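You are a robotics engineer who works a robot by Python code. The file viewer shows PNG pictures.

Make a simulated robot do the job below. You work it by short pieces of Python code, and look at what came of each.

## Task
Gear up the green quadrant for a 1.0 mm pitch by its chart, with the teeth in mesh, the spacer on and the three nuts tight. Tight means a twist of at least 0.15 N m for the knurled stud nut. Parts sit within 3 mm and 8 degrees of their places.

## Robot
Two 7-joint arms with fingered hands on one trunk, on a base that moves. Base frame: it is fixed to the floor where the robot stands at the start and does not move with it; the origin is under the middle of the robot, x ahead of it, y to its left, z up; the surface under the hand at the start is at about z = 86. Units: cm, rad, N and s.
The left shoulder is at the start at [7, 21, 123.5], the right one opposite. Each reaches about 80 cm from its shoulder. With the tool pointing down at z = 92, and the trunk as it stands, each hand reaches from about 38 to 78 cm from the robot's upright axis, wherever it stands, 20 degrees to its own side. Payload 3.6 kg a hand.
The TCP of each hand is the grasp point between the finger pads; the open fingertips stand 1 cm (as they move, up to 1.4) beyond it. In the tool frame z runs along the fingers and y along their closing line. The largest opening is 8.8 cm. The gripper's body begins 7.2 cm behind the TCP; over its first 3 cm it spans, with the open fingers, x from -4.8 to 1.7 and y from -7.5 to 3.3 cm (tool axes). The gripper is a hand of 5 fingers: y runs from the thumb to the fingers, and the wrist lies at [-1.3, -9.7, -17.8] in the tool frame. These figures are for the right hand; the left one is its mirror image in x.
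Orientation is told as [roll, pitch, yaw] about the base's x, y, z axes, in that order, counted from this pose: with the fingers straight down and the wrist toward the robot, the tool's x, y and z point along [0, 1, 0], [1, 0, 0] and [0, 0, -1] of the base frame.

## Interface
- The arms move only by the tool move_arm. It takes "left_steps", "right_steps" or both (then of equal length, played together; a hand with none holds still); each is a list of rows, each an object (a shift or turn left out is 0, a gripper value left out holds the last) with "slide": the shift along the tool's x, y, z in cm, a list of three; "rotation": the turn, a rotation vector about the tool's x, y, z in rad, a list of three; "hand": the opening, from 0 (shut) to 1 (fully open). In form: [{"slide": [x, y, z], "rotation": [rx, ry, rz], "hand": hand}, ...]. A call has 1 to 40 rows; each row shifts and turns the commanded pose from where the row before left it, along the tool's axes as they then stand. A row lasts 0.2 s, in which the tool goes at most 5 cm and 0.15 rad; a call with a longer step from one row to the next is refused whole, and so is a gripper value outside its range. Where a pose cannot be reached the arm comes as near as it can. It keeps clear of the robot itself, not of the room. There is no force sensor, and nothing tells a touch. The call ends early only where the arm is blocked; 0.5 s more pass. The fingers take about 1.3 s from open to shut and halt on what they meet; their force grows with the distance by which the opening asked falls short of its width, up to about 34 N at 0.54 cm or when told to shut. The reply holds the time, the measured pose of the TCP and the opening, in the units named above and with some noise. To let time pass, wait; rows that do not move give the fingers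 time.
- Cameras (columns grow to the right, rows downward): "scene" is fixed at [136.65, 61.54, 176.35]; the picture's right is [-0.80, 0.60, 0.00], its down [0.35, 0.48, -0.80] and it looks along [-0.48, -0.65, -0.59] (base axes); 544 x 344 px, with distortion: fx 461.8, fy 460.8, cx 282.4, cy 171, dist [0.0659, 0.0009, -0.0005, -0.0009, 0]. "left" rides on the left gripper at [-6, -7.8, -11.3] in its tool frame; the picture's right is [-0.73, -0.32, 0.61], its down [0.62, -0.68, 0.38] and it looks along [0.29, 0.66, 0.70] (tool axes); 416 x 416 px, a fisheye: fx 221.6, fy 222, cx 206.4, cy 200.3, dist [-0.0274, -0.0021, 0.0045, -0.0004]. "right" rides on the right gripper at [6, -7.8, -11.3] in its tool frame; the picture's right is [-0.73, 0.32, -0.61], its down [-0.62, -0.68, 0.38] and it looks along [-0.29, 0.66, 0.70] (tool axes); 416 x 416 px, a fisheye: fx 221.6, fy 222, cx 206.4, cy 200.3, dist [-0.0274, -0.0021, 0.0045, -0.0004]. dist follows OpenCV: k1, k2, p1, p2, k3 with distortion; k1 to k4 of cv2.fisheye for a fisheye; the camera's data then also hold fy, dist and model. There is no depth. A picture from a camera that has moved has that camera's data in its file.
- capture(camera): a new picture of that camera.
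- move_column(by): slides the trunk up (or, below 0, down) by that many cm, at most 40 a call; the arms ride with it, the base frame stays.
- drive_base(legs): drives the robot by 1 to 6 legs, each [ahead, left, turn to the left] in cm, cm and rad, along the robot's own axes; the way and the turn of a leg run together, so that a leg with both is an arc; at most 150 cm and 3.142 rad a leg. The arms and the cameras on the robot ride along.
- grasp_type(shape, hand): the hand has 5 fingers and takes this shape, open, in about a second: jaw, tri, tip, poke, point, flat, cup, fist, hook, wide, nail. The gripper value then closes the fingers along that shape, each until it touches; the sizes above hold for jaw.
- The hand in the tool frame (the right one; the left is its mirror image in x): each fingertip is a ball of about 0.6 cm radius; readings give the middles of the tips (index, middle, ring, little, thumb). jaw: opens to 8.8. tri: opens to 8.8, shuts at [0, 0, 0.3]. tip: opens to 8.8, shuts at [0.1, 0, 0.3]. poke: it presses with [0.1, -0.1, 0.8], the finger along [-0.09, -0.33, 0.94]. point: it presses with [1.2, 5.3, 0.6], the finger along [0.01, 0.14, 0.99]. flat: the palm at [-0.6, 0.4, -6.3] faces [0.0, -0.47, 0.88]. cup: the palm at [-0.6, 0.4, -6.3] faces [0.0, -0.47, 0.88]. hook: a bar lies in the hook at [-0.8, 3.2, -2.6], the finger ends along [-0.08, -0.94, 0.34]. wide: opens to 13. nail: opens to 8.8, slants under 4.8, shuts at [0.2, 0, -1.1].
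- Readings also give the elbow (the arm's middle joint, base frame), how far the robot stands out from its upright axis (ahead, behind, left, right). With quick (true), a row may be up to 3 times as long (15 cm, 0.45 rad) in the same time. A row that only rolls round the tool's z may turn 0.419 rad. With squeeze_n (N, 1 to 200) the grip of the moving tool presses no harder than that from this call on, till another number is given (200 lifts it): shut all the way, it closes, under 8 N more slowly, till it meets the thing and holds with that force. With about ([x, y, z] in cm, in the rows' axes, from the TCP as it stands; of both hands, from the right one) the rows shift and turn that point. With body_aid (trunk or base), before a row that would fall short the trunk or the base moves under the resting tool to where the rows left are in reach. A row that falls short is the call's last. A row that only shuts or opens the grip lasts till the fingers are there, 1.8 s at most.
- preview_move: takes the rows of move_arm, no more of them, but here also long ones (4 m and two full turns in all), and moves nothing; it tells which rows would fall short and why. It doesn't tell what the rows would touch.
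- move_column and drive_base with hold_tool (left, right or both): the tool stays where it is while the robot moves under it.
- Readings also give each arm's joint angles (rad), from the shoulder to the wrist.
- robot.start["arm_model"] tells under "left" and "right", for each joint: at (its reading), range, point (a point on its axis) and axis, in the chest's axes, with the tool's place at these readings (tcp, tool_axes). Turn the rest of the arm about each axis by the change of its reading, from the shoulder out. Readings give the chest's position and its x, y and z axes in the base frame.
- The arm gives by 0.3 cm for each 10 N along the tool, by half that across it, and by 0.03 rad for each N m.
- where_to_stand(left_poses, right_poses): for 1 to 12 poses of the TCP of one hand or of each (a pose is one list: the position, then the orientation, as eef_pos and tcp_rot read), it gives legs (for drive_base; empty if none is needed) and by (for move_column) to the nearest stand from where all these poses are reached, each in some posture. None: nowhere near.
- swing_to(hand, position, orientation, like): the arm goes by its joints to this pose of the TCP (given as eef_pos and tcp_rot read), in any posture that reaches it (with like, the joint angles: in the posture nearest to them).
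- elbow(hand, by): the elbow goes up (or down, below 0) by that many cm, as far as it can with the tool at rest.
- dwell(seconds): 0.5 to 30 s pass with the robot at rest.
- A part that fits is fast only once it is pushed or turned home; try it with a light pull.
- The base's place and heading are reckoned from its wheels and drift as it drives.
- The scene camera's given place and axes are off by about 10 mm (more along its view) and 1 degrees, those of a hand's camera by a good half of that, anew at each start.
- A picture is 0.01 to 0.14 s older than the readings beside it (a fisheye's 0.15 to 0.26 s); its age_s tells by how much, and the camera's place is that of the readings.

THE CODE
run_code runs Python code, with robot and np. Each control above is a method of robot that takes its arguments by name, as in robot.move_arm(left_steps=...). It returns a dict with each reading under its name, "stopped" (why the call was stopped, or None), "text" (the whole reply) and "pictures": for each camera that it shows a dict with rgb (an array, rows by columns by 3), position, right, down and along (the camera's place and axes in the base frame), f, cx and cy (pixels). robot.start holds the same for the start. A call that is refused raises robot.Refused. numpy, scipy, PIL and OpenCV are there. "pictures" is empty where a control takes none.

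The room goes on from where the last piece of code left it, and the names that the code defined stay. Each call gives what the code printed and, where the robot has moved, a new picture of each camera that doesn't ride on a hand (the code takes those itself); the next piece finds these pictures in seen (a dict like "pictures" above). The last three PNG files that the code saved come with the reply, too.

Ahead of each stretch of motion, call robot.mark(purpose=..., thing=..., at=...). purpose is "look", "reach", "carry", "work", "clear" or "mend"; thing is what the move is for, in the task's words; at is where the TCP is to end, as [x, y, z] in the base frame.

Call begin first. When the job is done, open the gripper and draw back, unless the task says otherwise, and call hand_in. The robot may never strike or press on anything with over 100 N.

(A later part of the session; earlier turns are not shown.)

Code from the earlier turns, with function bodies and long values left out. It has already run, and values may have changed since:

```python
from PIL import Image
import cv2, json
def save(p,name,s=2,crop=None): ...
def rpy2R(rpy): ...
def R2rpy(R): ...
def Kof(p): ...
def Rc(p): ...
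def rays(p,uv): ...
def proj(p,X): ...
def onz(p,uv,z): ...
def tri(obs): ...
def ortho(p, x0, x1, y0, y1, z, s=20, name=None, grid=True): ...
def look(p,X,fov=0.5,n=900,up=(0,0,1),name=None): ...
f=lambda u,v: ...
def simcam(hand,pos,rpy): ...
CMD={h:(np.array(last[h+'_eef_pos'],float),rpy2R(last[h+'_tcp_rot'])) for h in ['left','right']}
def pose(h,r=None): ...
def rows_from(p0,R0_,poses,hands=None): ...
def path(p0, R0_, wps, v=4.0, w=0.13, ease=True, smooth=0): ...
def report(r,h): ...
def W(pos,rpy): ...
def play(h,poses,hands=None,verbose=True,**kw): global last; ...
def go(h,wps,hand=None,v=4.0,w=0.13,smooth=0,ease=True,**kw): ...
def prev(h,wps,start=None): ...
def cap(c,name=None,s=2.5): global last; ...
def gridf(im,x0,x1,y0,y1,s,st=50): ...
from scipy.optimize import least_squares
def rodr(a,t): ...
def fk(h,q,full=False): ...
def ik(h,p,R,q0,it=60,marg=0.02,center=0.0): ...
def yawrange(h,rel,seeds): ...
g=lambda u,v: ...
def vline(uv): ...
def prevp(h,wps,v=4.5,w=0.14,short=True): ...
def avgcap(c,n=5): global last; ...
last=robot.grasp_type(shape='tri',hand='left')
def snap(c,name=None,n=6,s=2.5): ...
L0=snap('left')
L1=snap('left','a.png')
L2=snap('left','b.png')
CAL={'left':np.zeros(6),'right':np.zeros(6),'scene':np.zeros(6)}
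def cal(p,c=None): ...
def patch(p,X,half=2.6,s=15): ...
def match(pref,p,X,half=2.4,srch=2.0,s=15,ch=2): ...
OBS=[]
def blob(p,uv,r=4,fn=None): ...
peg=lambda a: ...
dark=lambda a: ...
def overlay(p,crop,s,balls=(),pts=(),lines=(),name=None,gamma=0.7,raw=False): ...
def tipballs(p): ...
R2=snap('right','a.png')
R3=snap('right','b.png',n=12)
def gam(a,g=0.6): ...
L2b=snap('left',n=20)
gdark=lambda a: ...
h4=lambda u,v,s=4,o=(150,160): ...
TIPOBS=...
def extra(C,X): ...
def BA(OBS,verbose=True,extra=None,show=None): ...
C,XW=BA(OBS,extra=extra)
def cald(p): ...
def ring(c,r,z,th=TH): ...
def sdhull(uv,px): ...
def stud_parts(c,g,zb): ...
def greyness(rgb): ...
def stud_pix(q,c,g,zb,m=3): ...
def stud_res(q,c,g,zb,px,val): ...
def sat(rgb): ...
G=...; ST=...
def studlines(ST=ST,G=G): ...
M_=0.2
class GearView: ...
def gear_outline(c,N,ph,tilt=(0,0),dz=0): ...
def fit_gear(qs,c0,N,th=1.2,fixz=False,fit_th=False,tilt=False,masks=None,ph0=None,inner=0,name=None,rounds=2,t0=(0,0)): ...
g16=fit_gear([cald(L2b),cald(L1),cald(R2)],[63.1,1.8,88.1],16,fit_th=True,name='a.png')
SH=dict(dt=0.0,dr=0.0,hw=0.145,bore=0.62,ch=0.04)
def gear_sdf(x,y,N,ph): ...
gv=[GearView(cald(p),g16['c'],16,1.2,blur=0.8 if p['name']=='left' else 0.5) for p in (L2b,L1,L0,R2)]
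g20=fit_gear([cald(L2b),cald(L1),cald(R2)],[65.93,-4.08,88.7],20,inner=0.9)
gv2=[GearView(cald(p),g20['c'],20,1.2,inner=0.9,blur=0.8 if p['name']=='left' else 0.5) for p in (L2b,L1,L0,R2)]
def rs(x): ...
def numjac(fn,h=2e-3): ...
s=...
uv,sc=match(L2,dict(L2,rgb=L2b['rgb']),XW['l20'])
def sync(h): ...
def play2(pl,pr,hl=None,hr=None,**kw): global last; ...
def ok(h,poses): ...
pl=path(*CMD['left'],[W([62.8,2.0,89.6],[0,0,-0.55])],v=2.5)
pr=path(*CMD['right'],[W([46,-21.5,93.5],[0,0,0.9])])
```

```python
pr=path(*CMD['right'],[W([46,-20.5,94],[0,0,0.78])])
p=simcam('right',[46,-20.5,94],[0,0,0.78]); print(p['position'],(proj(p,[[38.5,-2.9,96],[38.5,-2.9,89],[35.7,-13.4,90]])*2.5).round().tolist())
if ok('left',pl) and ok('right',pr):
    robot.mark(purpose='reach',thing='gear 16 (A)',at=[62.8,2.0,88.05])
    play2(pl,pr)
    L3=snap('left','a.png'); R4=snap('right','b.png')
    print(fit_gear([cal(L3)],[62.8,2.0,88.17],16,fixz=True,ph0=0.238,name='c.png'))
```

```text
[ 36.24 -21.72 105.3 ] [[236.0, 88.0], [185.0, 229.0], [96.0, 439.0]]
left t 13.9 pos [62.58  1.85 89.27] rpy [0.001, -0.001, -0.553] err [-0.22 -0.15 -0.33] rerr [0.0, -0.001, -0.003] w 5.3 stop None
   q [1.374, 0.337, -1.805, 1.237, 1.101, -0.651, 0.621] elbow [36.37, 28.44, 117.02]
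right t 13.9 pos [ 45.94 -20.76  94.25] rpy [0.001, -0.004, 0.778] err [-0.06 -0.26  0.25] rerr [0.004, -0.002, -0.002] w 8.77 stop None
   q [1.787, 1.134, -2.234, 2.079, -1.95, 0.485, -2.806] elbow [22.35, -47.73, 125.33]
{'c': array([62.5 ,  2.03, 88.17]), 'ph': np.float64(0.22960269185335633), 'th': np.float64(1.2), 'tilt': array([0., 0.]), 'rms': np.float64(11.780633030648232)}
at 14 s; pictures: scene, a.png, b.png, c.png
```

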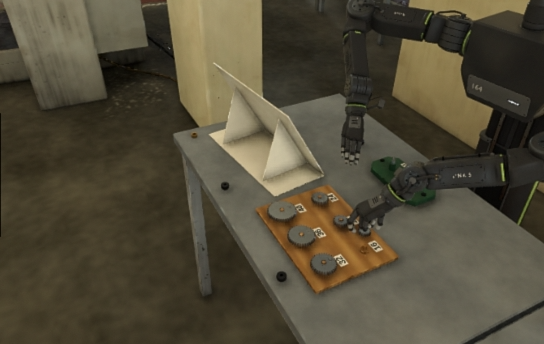

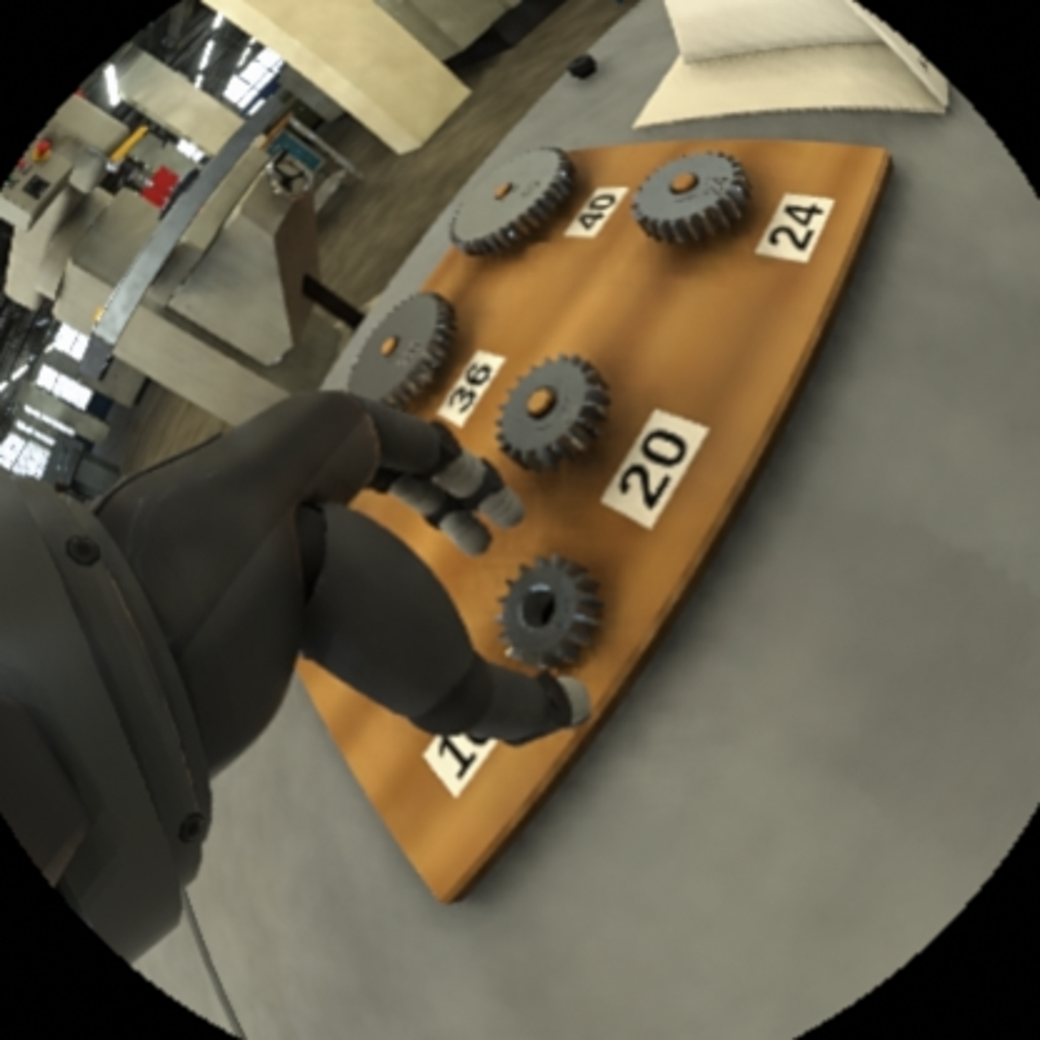

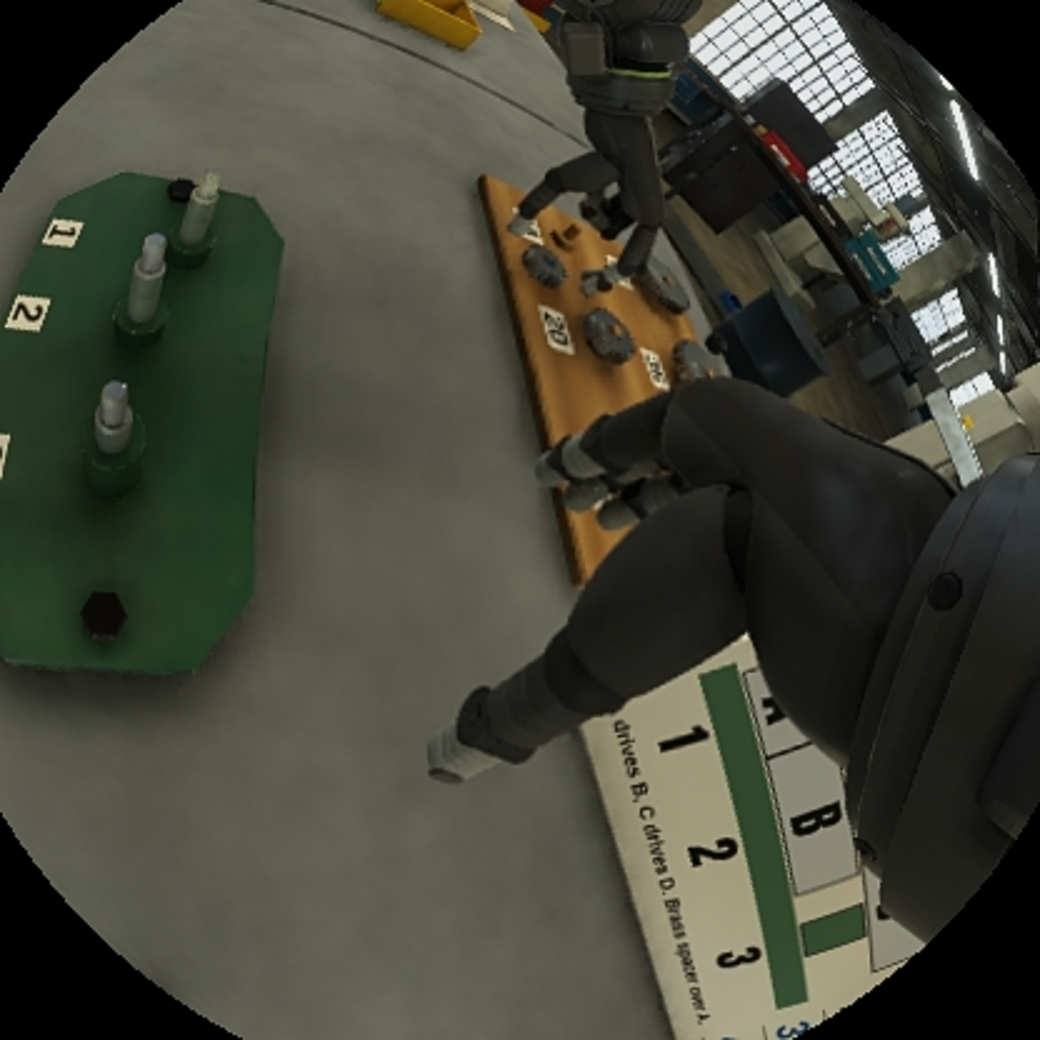

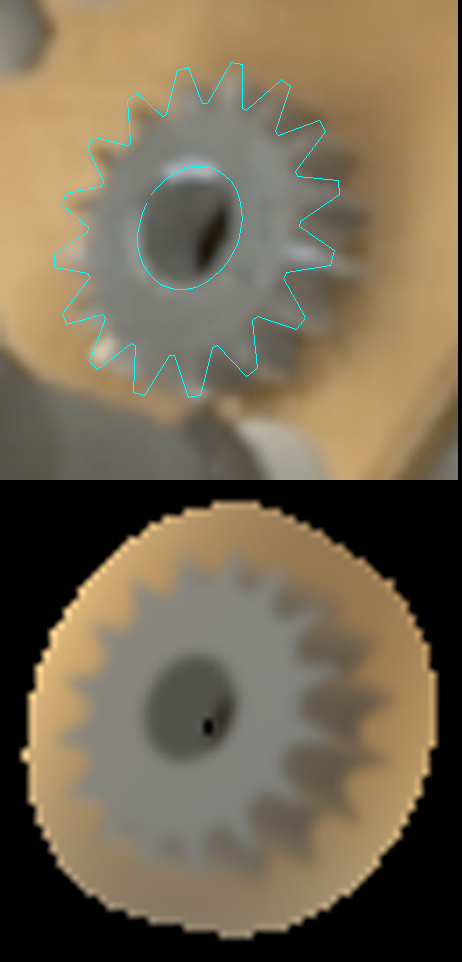

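```python
L3b=snap('left')
print(L3['position'],L3b['position'],L3['age_s'],L3b['age_s'],L3['spread'])
print(fit_gear([cal(L3b)],[62.8,2.0,88.17],16,fixz=True,ph0=0.238))
for k in ('l20','l24','l36'):
    uv,sc=match(L3,dict(L3,rgb=L3b['rgb']),XW[k],half=2.0,srch=1); print(uv-proj(L3,XW[k])[0],sc)
r=robot.capture(camera='left'); print({k:v for k,v in r.items() if k!='pictures'})
r=robot.preview_move(left_steps=[{'slide':[0,0,0]}]); print(r)
```

```text
[ 52.85   1.11 100.56] [ 52.85   1.11 100.56] 0.244 0.244 [0. 0. 0.]
{'c': array([62.49,  2.03, 88.17]), 'ph': np.float64(0.23105808622521837), 'th': np.float64(1.2), 'tilt': array([0., 0.]), 'rms': np.float64(11.646894463747502)}
[ 0.   -0.01] 0.9999202
[-0.  0.] 0.9999224
[-0. -0.] 0.99991477
{'stopped': None, 'text': 'taken', 'taken': ''}
{'stopped': None, 'text': 'every row is in reach\nleft fingertips at the last pose, as now bent (base frame): [[65.2, -0.3, 89.0], [65.9, 0.9, 89.1], [63.3, 4.1, 94.0], [63.8, 5.0, 94.6], [60.0, 3.7, 89.0]]', 'every row is in reach': '', 'left fingertips at the last pose, as now bent (base frame)': [[65.2, -0.3, 89.0], [65.9, 0.9, 89.1], [63.3, 4.1, 94.0], [63.8, 5.0, 94.6], [60.0, 3.7, 89.0]], 'pictures': {}}
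at 14 s; pictures: scene
```

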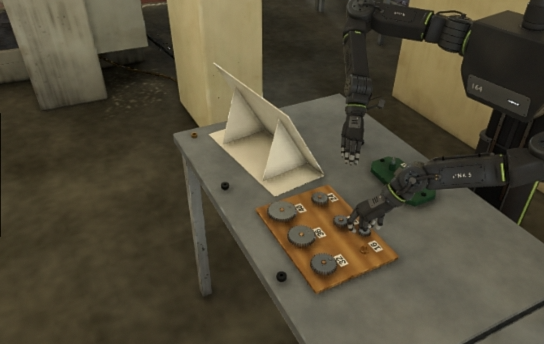

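```python
last=robot.dwell(seconds=0.5); report(last,'left'); report(last,'right')
L3=snap('left'); R4=snap('right')
print(fit_gear([cal(L3)],[62.8,2.0,88.17],16,fixz=True,ph0=0.238))
print(last['chest position'],last['robot x, y, heading'])
r=robot.preview_move(left_steps=[{'slide':[0,0,0]}]); print(r['text'])
p,R=pose('left'); print([(p+R@t).round(2).tolist() for t in np.array(last['left_fingertips'])])
```

```text
left t 14.4 pos [62.58  1.83 89.28] rpy [0.001, -0.003, -0.551] err [-0.22 -0.17 -0.32] rerr [-0.001, -0.003, -0.001] w 5.3 stop None
   q [1.372, 0.337, -1.803, 1.237, 1.1, -0.651, 0.623] elbow [36.37, 28.44, 117.02]
right t 14.4 pos [ 45.91 -20.75  94.26] rpy [0.003, -0.004, 0.778] err [-0.09 -0.25  0.26] rerr [0.005, -0.001, -0.002] w 8.77 stop None
   q [1.787, 1.134, -2.234, 2.08, -1.951, 0.487, -2.806] elbow [22.35, -47.73, 125.33]
{'c': array([62.61,  2.01, 88.17]), 'ph': np.float64(0.23202553150712726), 'th': np.float64(1.2), 'tilt': array([0., 0.]), 'rms': np.float64(10.202767228410798)}
[0.49, -0.17, 123.68] [-0.29, 0.2, -0.001]
every row is in reach
left fingertips at the last pose, as now bent (base frame): [[65.2, -0.3, 89.0], [65.9, 0.9, 89.1], [63.3, 4.1, 94.0], [63.8, 5.0, 94.6], [60.0, 3.7, 89.0]]
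[[65.05, -0.51, 88.95], [65.65, 0.77, 88.95], [63.12, 3.96, 93.89], [63.55, 4.77, 94.49], [59.75, 3.59, 89.01]]
at 14 s; pictures: scene
```

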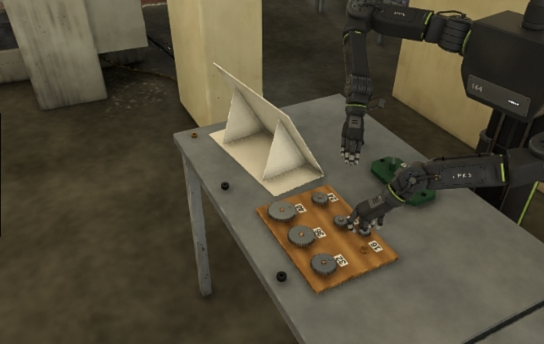

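```python
def mv(h,wps,hand=None,v=4.0,w=0.13,smooth=0,settle=2,check=True,ease=True,**kw):
    poses=path(*CMD[h],wps,v,w,ease,smooth); poses+=[poses[-1]]*settle
    if check and not ok(h,poses): raise RuntimeError('not in reach')
    return play(h,poses,None if hand is None else [hand]*len(poses),**kw)
def grip(h,val,n=None):
    global last
    kw={} if n is None else {'squeeze_n':n}
    last=robot.move_arm(**{h+'_steps':[{'hand':val}]},**kw); report(last,h); print('   tips',np.array(last[h+'_fingertips'])[[0,1,4]].tolist())
sync('left')
mv('left',[W([62.63,2.0,88.1],[0,0,-0.55])],v=0.8,settle=0)
```

```text
left t 15.3 pos [62.73  2.05 88.12] rpy [-0.001, -0.003, -0.551] err [0.1  0.05 0.02] rerr [-0.002, -0.002, -0.001] w 5.3 stop None
   q [1.351, 0.328, -1.805, 1.208, 1.098, -0.632, 0.609] elbow [36.11, 28.21, 116.51]
at 15 s; pictures: scene
```

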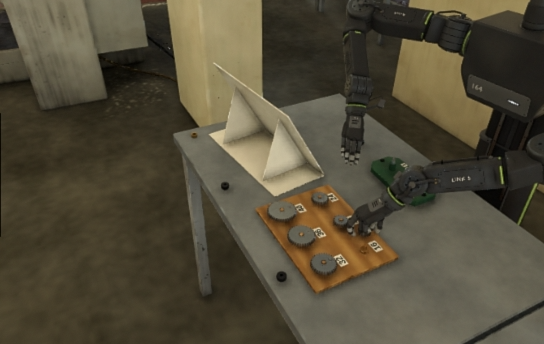

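```python
grip('left',0,15)
L4=snap('left','a.png')
overlay(L4,(160,180,270,300),8,tipballs(L4),name='b.png');
```

```text
left t 16.3 pos [62.71  2.05 88.15] rpy [0.001, -0.001, -0.551] err [0.08 0.05 0.05] rerr [0.0, -0.001, -0.001] w 3.07 stop None
   q [1.351, 0.328, -1.805, 1.208, 1.1, -0.632, 0.607] elbow [36.33, 28.3, 116.51]
   tips [[-0.71, 2.12, 0.34], [0.86, 2.01, 0.31], [0.01, -2.3, 0.31]]
at 16 s; pictures: scene, a.png, b.png
```

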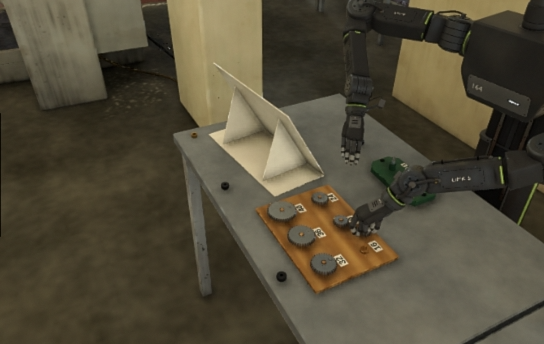

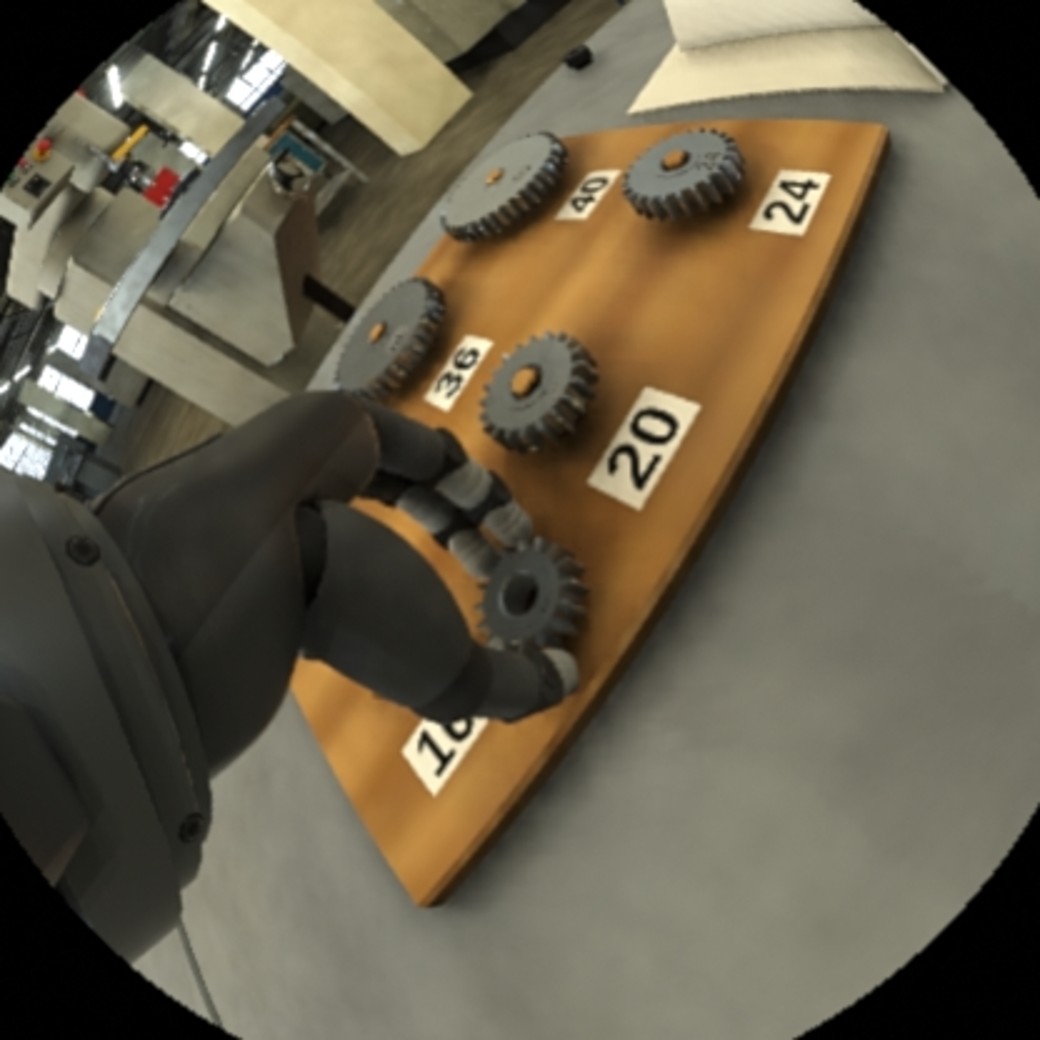

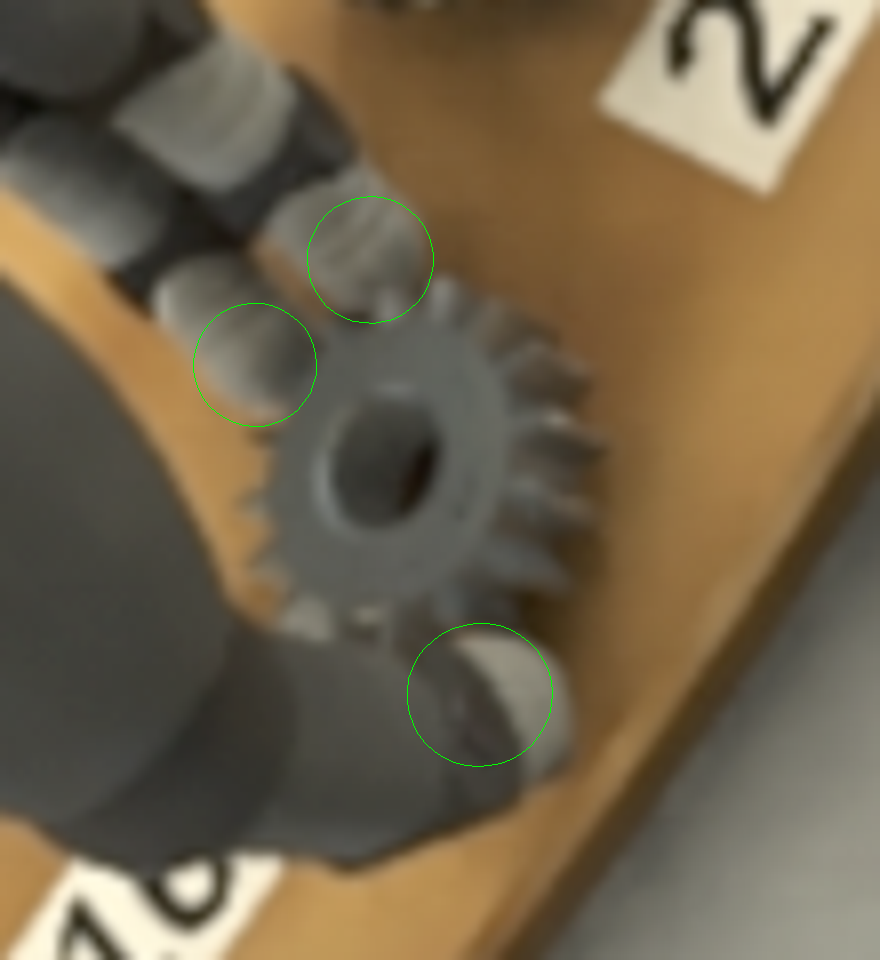

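```python
robot.mark(purpose='carry',thing='gear 16 (A) to stud 1',at=[38.46,-2.92,89.6])
p0=CMD['left'][0]
mv('left',[W([p0[0],p0[1],92.5],[0,0,-0.55]),W([52,0,97],[0,0,-0.55]),W([38.46,-2.92,96.8],[0,0,-0.55])],smooth=0.7)
L5=snap('left','a.png'); R5=snap('right','b.png')
print(last['left_fingertips'])
```

```text
left t 19.2 pos [38.69 -2.53 97.06] rpy [0.003, -0.001, -0.549] err [0.23 0.39 0.26] rerr [0.002, -0.002, 0.001] w 0.01 stop None
   q [1.508, 0.45, -1.829, 2.264, 0.688, -1.262, 1.456] elbow [35.56, 32.03, 120.73]
[[-0.6, 0.41, 0.26], [0.74, 0.17, 0.28], [2.1, -0.6, -4.78], [3.02, -0.57, -5.46], [-0.05, -0.12, 0.2]]
at 19 s; pictures: scene, a.png, b.png
```

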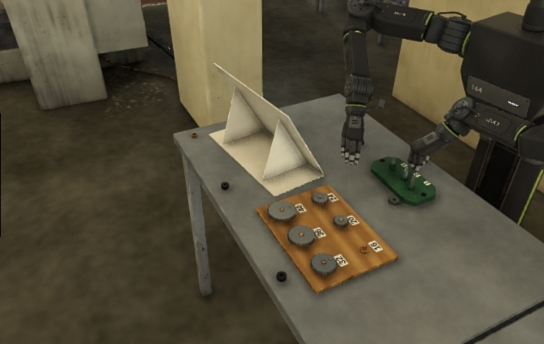

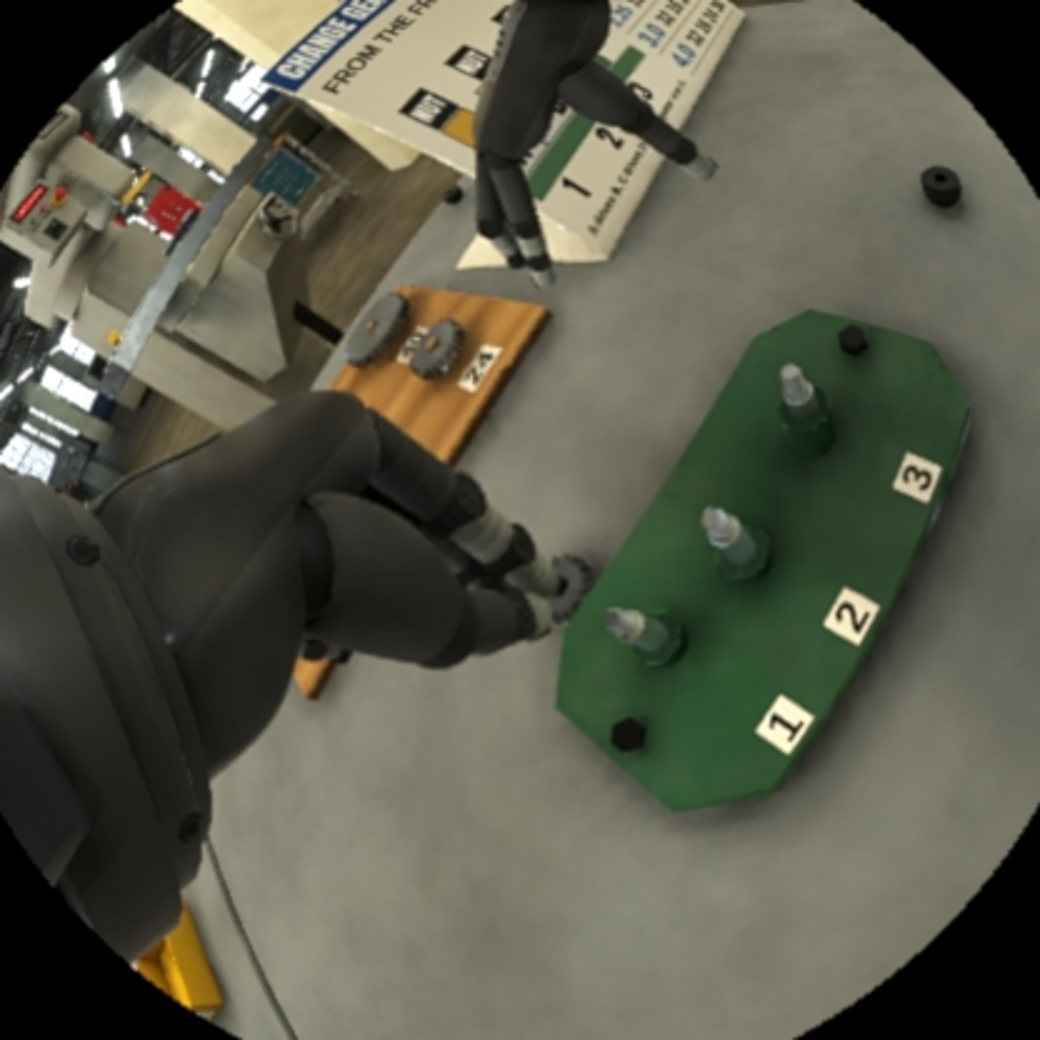

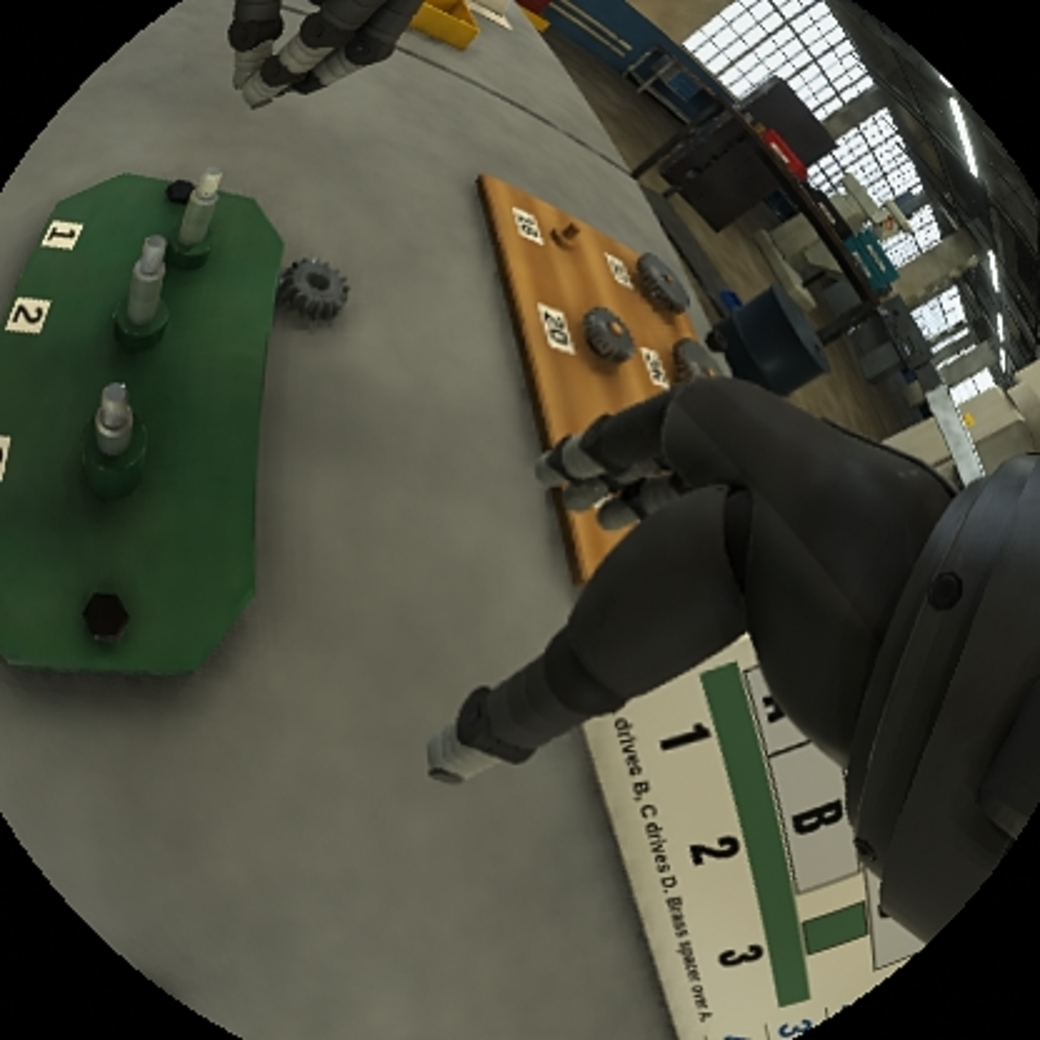

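```python
def handmask(p,extra=()):
    q=cal(p); m=np.zeros((416,416),np.uint8)
    for i,back in ((0,[0,1.6,-2.2]),(1,[0,1.6,-2.2]),(4,[0,-0.9,-3.0])):
        t=p['tips'][i]
        for a in np.linspace(0,1,8):
            X=p['tcp']+p['R']@(t+a*np.array(back)); uv=proj(q,X)[0]; r=(0.72+0.45*a)/np.linalg.norm(X-q['position'])*222
            cv2.circle(m,(int(round(uv[0])),int(round(uv[1]))),int(round(r)),1,-1)
    return m>0
gh=fit_gear([cal(L4)],[62.65,2.0,88.17],16,fixz=True,masks=[handmask(L4)],name='a.png'); print(gh)
q=cal(L4); d=L4['R'].T@(gh['c']-q['position']); o=L4['R'].T@(q['position']-L4['tcp'])
for z in (-0.3,0,0.3): print('tool coords along ray',o+d*(z-o[2])/d[2])
gh=fit_gear([cal(L4)],[62.65,2.0,88.17],16,fixz=False,tilt=True,masks=[handmask(L4)],ph0=gh['ph']); print(gh,L4['R'].T@(gh['c']-L4['tcp']))
X=tri([(cal(L5),f(562,585)),(cal(R5),f(318,276))]); print(X)
gd=fit_gear([cal(R5)],X[0],16,name='b.png'); print(gd)
```

```text
{'c': array([62.58,  1.96, 88.17]), 'ph': np.float64(0.12415401705927007), 'th': np.float64(1.2), 'tilt': array([0., 0.]), 'rms': np.float64(9.812242141063443)}
tool coords along ray [-0.29 -0.26 -0.3 ]
tool coords along ray [-0.14 -0.05  0.  ]
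tool coords along ray [0.02 0.16 0.3 ]
{'c': array([63.25,  2.01, 87.36]), 'ph': np.float64(0.10226622597489718), 'th': np.float64(1.2), 'tilt': array([-0.05, -0.04]), 'rms': np.float64(8.456925843095435)} [0.25 0.48 0.79]
(array([45.05, -3.38, 87.55]), [array([-1.2, -0.3]), array([-1.1,  0.5])])
{'c': array([45.14, -3.71, 87.59]), 'ph': np.float64(0.3376766198838157), 'th': np.float64(1.2), 'tilt': array([0., 0.]), 'rms': np.float64(9.322080666607464)}
at 19 s; pictures: a.png, b.png
```

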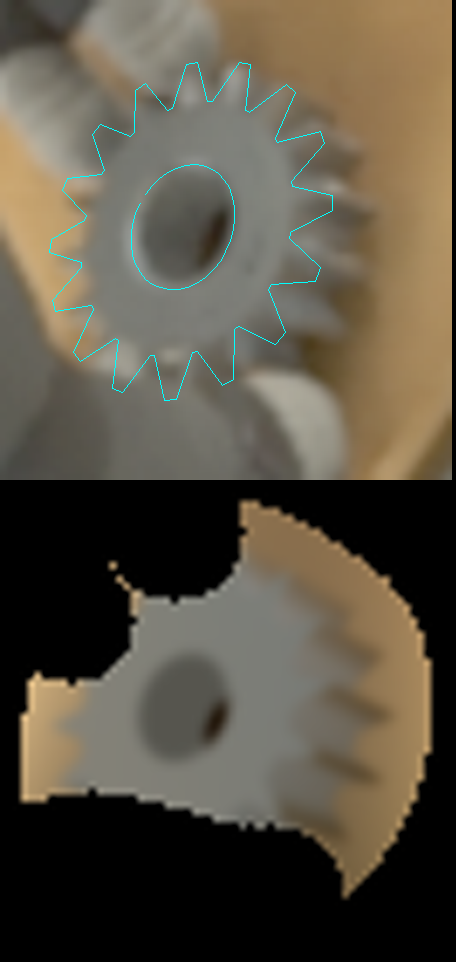

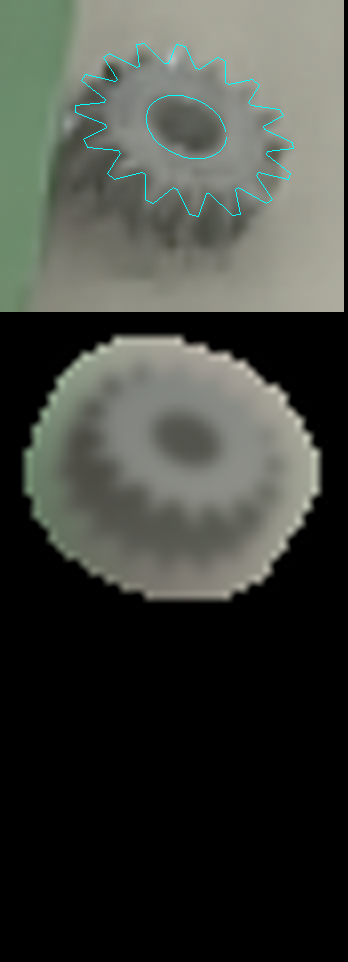

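```python
for p in (L1,L2,R2,R3): p['stale']=True
def addmatch(k,pref,p,half=2.0,srch=1.0,s=15,ch=2,thr=0.85):
    uv0=[o[2] for o in OBS if o[0]==k and o[1] is pref][0]
    X0=onz(cald(pref),[uv0],XW[k][2])[0]
    uv,sc=match(cald(pref),cald(p),X0,half=half,srch=srch,s=s,ch=ch); print(k,p['id'],uv,round(float(sc),2),end=' | ')
    if sc>thr: OBS.append((k,p,uv))
OBS=[(k,L2b if p is L2 else p,uv+(np.array([-0.16,-0.31]) if p is L2 else 0)) for k,p,uv in OBS]
for k in ('l20','l24','l36','l40'):
    addmatch(k,L1,L3); addmatch(k,L1,L4)
addmatch('l24',L1,L5); addmatch('l20',L1,R5); addmatch('l16',L1,R5)
for k in ('q1','q2'):
    addmatch(k,R3,L5,1.3,1,25,0); addmatch(k,R3,R5,1.3,1,25,0)
for k,p,uv,r in [('bL',L5,f(628,734),10),('bR',L5,f(851,339),8),('bL',R5,f(180,192),5),('bR',R5,f(105,617),12)]: OBS.append((k,p,blob(p,uv,r,gdark)))
OBS.append(('nN',L5,blob(L5,f(941,186),11,dark)))
for k,p,uv,r in [('p20',L3,f(541,400),7),('p24',L3,f(685,181),6),('p24',L5,f(432,343),3),('p36',L3,f(389,346),4),('p20',R5,f(613,333),3)]: OBS.append((k,p,blob(p,uv,r,peg)))
TIPOBS=[(L2b,)+t[1:] if t[0] is L2 else t for t in TIPOBS]
def BA(OBS,verbose=True,extra=None,show=None):
    keys=sorted({o[0] for o in OBS}); X0=[]
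    for k in keys: X0.append(tri([(cal(p),uv) for kk,p,uv in OBS if kk==k])[0])
    vs=list({id(o[1]):o[1] for o in OBS}.values())
    grp={id(v):([keys.index(o[0]) for o in OBS if o[1] is v],np.array([o[2] for o in OBS if o[1] is v])) for v in vs}
    names=['left','right','scene']
    sig=np.array([[.15]*3+[.005]*3 if v.get('stale') else [.03]*3+[.0015]*3 for v in vs])
    wt=np.array([0.2 if k[0] in 'lq' else 0.4 for k in keys])
    def un(x): return {n:x[6*i:6*i+6] for i,n in enumerate(names)},x[18:18+6*len(vs)].reshape(-1,6),x[18+6*len(vs):].reshape(-1,3)
    def res(x):
        C,D,X=un(x); r=[]
        for v,d in zip(vs,D):
            idx,uv=grp[id(v)]; r.append(((proj(cal(v,C[v['name']]+d),X[idx])-uv)/wt[idx,None]).ravel())
        for n in names:
            sg=np.array([.4]*3+[.008]*3)*(1.9 if n=='scene' else 1); r.append(C[n]/sg)
        r.append((D/sig).ravel())
        if extra: r.append(extra(C,dict(zip(keys,X))))
        return np.concatenate(r)
    x0=np.r_[np.concatenate([CAL[n] for n in names]),np.zeros(6*len(vs)),np.ravel(X0)]
    s=least_squares(res,x0,loss='soft_l1',f_scale=2,x_scale='jac'); C,D,X=un(s.x)
    cov=np.linalg.inv(s.jac.T@s.jac); sd=np.sqrt(np.diag(cov))
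    for v,d in zip(vs,D): v['d']=d
    if verbose:
        for i,n in enumerate(names): print(n,C[n][:3],(C[n][3:]*1000).round(1),'sd',sd[6*i:6*i+3],(sd[6*i+3:6*i+6]*1000).round(1))
        for v,d in zip(vs,D):
            idx,uv=grp[id(v)]; e=proj(cal(v,C[v['name']]+d),X[idx])-uv; print(v['name'],v['id'],len(idx),'rms',np.sqrt((e**2).mean()).round(2),d[:3],(d[3:]*1000).round(1))
        for k,x,s_ in zip(keys,X,sd[18+6*len(vs):].reshape(-1,3)):
            if show is None or k in show: print(k,x,s_)
    return C,dict(zip(keys,X))
print()
C,XW=BA(OBS,extra=extra); CAL.update(C); print(extra(C,XW)*1.5)
```

```text
l20 11 [260.71 184.72] 0.95 | l20 13 [257.14 177.15] 0.95 | l24 11 [317.83  88.75] 0.97 | l24 13 [316.28  79.57] 0.98 | l36 11 [187.39 153.63] 0.97 | l36 13 [182.68 147.82] 0.97 | l40 11 [237.86  83.33] 0.98 | l40 13 [234.76  76.71] 0.97 | l24 14 [191.23 146.48] 0.93 | l20 15 [222.1  131.03] 0.93 | l16 15 [210.61  89.74] 0.9 | q1 14 [313.62 288.76] 0.97 | q1 15 [24.44 93.68] 0.98 | q2 14 [340.34 245.69] 0.96 | q2 15 [ 10.69 125.69] 0.97 | 
left [ 0.03 -0.05 -0.76] [-5.2  7.4  1.7] sd [0.06 0.07 0.12] [2.4 2.2 1.8]
right [-0.12  0.06 -0.63] [-9.3  0.6  3.4] sd [0.07 0.08 0.12] [2.6 1.9 1.8]
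scene [0.87 0.56 1.35] [ -3.3   4.9 -21.6] sd [0.45 0.47 0.39] [3.8 3.4 3.6]
left 3 13 rms 0.08 [-0.05 -0.04  0.1 ] [ 0.3 -2.4  3.5]
left 0 14 rms 0.13 [0.01 0.   0.01] [ 0.3 -0.2  0.3]
right -1 14 rms 0.15 [-0.02 -0.01  0.01] [ 0.5 -0.8  0.2]
scene 2 15 rms 0.21 [0. 0. 0.] [-0.   0.  -0.2]
left 7 9 rms 0.16 [0.   0.01 0.  ] [-3.5 -0.7 -2.1]
right 1 11 rms 0.09 [ 0. -0. -0.] [ 0.5 -0.  -0.2]
right 5 12 rms 0.12 [-0.05  0.04  0.03] [-5.8  4.5  7.1]
right 6 5 rms 0.16 [-0.11  0.06 -0.09] [-0.4  2.3 -0.8]
left 11 7 rms 0.1 [ 0.   -0.03 -0.02] [2.7 0.5 0.7]
left 13 4 rms 0.07 [-0.06  0.    0.02] [-0.3 -2.5 -0.1]
left 14 7 rms 0.18 [ 0.02  0.01 -0.02] [0.  2.7 0.7]
right 15 7 rms 0.14 [-0.    0.02 -0.02] [-1.2 -0.5 -0.2]
bL [37.61  0.86 88.22] [0.09 0.07 0.13]
bR [ 34.89 -18.43  88.11] [0.08 0.06 0.14]
l16 [63.74  7.27 87.13] [0.1  0.07 0.13]
l20 [61.79 -3.58 87.13] [0.09 0.06 0.13]
l24 [ 59.85 -14.41  87.15] [0.09 0.06 0.12]
l32 [74.55  5.73 87.11] [0.12 0.08 0.14]
l36 [72.59 -5.1  87.12] [0.11 0.07 0.13]
l40 [ 70.72 -16.    87.14] [0.1  0.08 0.13]
nFL [89.92  1.28 86.83] [0.16 0.12 0.16]
nFR [ 83.05 -37.59  86.55] [0.16 0.19 0.18]
nN [ 31.4  -32.06  86.69] [0.09 0.08 0.17]
p20 [65.77 -4.1  89.16] [0.1  0.06 0.13]
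p24 [ 64.29 -15.01  89.08] [0.1  0.07 0.13]
p32 [79.76  5.05 89.05] [0.14 0.1  0.15]
p36 [78.23 -5.86 89.04] [0.13 0.09 0.14]
p40 [ 76.7  -16.75  89.04] [0.12 0.09 0.14]
q1 [32.15 -2.38 88.04] [0.08 0.06 0.13]
q2 [31.49 -6.93 88.04] [0.08 0.06 0.13]
[ 1.06  0.2   1.62  0.21  0.72 -0.55  1.19  0.01  0.97 -0.07  1.94 -2.4 ]
at 19 s; pictures: none, as the robot has not moved
```

```python
def sat2(p):
    a=p['rgb'].astype(float)+2; s=1-(a[...,0]+a[...,2])/2/a[...,1]; return np.clip((0.36-s)/0.28,0,1)
def fit_studs(ps,ST,G,fitG=True,which=(0,1,2)):
    for it in range(2):
        data=[]
        for p in ps:
            q=cald(p); sv=sat2(p)
            for i in which:
                px=stud_pix(q,ST[i],G[:4],G[4] if i<2 else G[5],2.5)
                if p is R5 and i==0: px=px[px[:,1]>76]
                data.append((q,i,px,sv[px[:,1],px[:,0]]))
        fn=lambda x:np.concatenate([stud_res(q,x[2*i:2*i+2],x[6:10],x[10] if i<2 else x[11],px,v) for q,i,px,v in data]+[(x[6:]-G)*(0 if fitG else 100),(x[:6]-ST.ravel())*0.01])
        s=least_squares(fn,np.r_[ST.ravel(),G],jac=numjac(fn),loss='soft_l1',f_scale=0.2)
        ST=s.x[:6].reshape(3,2); G=s.x[6:]
    return ST,G
ST,G=fit_studs([L5,R5,R3],ST,G); print(ST,G,np.linalg.norm(ST[0]-ST[1]),np.linalg.norm(ST[1]-ST[2]))
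print('left only',fit_studs([L5],ST,G,False)[0]); print('right only',fit_studs([R5],ST,G,False)[0])
a=[overlay(cald(L5),(230,135,345,275),6.5,lines=studlines(ST,G),raw=True),overlay(cald(R5),(25,60,145,200),6.5,lines=studlines(ST,G),raw=True)]
Image.fromarray(np.hstack(a)).save('a.png')
print('gear on board',fit_gear([cald(L2b),cald(L3),cald(L0)],[62.7,2.0,88.3],16,ph0=0.235))
gh=fit_gear([cald(L4)],[62.65,2.0,88.3],16,fixz=True,masks=[handmask(L4)],ph0=0.12); print('in hand',L4['R'].T@(gh['c']-L4['tcp']))
X=tri([(cald(L5),f(563,586)),(cald(R5),f(318,276))]); print(X)
gd=fit_gear([cald(R5)],[45.2,-3.5,87.3],16,fixz=True); print(gd)
ortho(cald(R5),36,52,-12,4,88.04,50,'b.png');
```

```text
[[ 38.3   -3.19]
 [ 36.44  -7.62]
 [ 35.61 -13.56]] [ 0.56  0.41 91.66 92.66 89.3  90.34] 4.8043569516045705 5.993464083030009
left only [[ 38.33  -3.19]
 [ 36.49  -7.62]
 [ 35.68 -13.61]]
right only [[ 38.3   -3.25]
 [ 36.46  -7.66]
 [ 35.61 -13.59]]
gear on board {'c': array([62.67,  2.  , 88.12]), 'ph': np.float64(0.23072263878717894), 'th': np.float64(1.2), 'tilt': array([0., 0.]), 'rms': np.float64(8.613101620081384)}
in hand [-0.08 -0.11 -0.15]
(array([44.94, -3.37, 87.43]), [array([-1.6, -0.4]), array([-1.5,  0.7])])
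{'c': array([45.17, -3.49, 87.3 ]), 'ph': np.float64(0.32480136991336733), 'th': np.float64(1.2), 'tilt': array([0., 0.]), 'rms': np.float64(9.32629213035805)}
at 19 s; pictures: a.png, b.png
```

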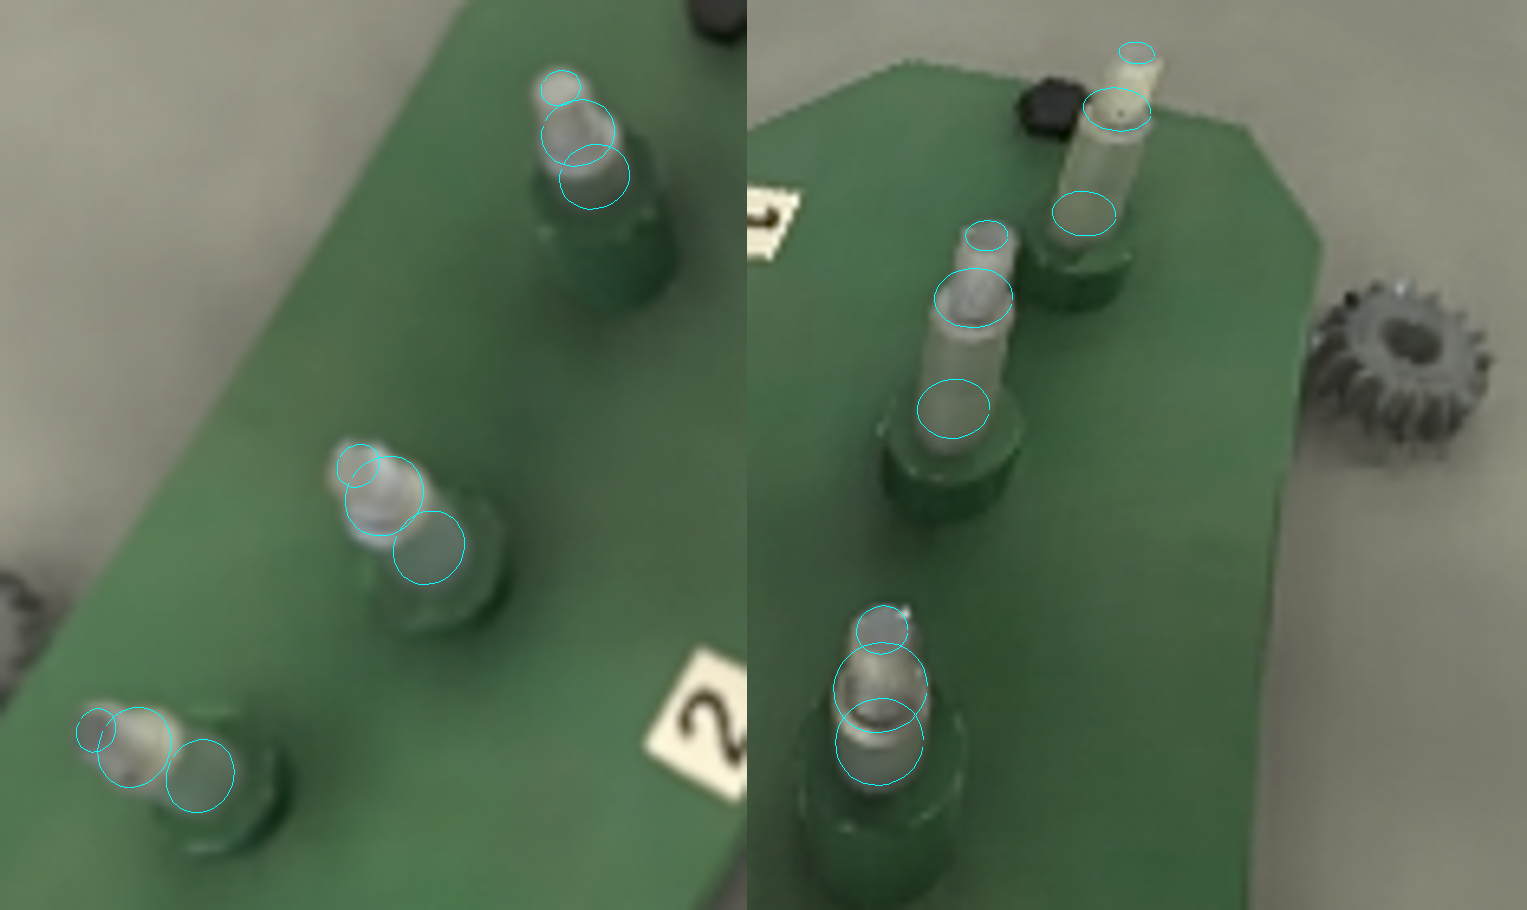

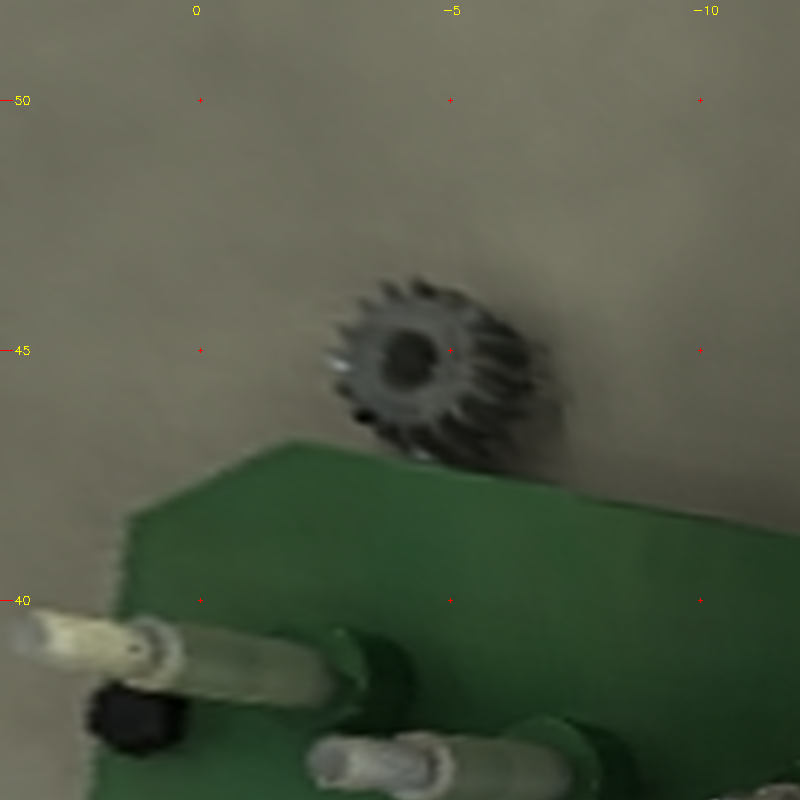

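```python
robot.mark(purpose='mend',thing='gear 16 (A), slipped onto the table',at=[45.17,-3.5,86.9])
sync('left')
mv('left',[W([44.5,-3.4,96],[0,0,-1.15]),W([45.17,-3.5,92.5],[0,0,-1.4]),W([45.17,-3.5,89.3],[0,0,-1.4])],hand=0.6,v=2.5,smooth=0.5)
L6=snap('left','a.png'); R6=snap('right')
gd=fit_gear([cal(L6),cal(R5)],[45.2,-3.5,87.3],16,ph0=gd['ph'],masks=[handmask(L6),None],name='b.png'); print(gd)
print(fit_gear([cal(L6)],[45.2,-3.5,87.3],16,ph0=gd['ph'],fixz=True,masks=[handmask(L6)]))
overlay(R6,(70,20,200,150),7,tipballs(L6),name='c.png');
```

```text
left t 21.5 pos [45.1  -3.58 89.03] rpy [-0.002, 0.0, -1.401] err [-0.07 -0.08 -0.27] rerr [-0.0, 0.002, -0.001] w 5.12 stop None
   q [1.529, 0.396, -2.061, 1.714, 1.508, -0.429, -0.089] elbow [36.33, 30.46, 121.16]
{'c': array([45.15, -3.15, 86.93]), 'ph': np.float64(0.3431270129669495), 'th': np.float64(1.2), 'tilt': array([0., 0.]), 'rms': np.float64(9.343712655993592)}
{'c': array([44.95, -2.97, 87.3 ]), 'ph': np.float64(0.34292253672753537), 'th': np.float64(1.2), 'tilt': array([0., 0.]), 'rms': np.float64(7.294356683825811)}
at 22 s; pictures: scene, a.png, b.png, c.png
```

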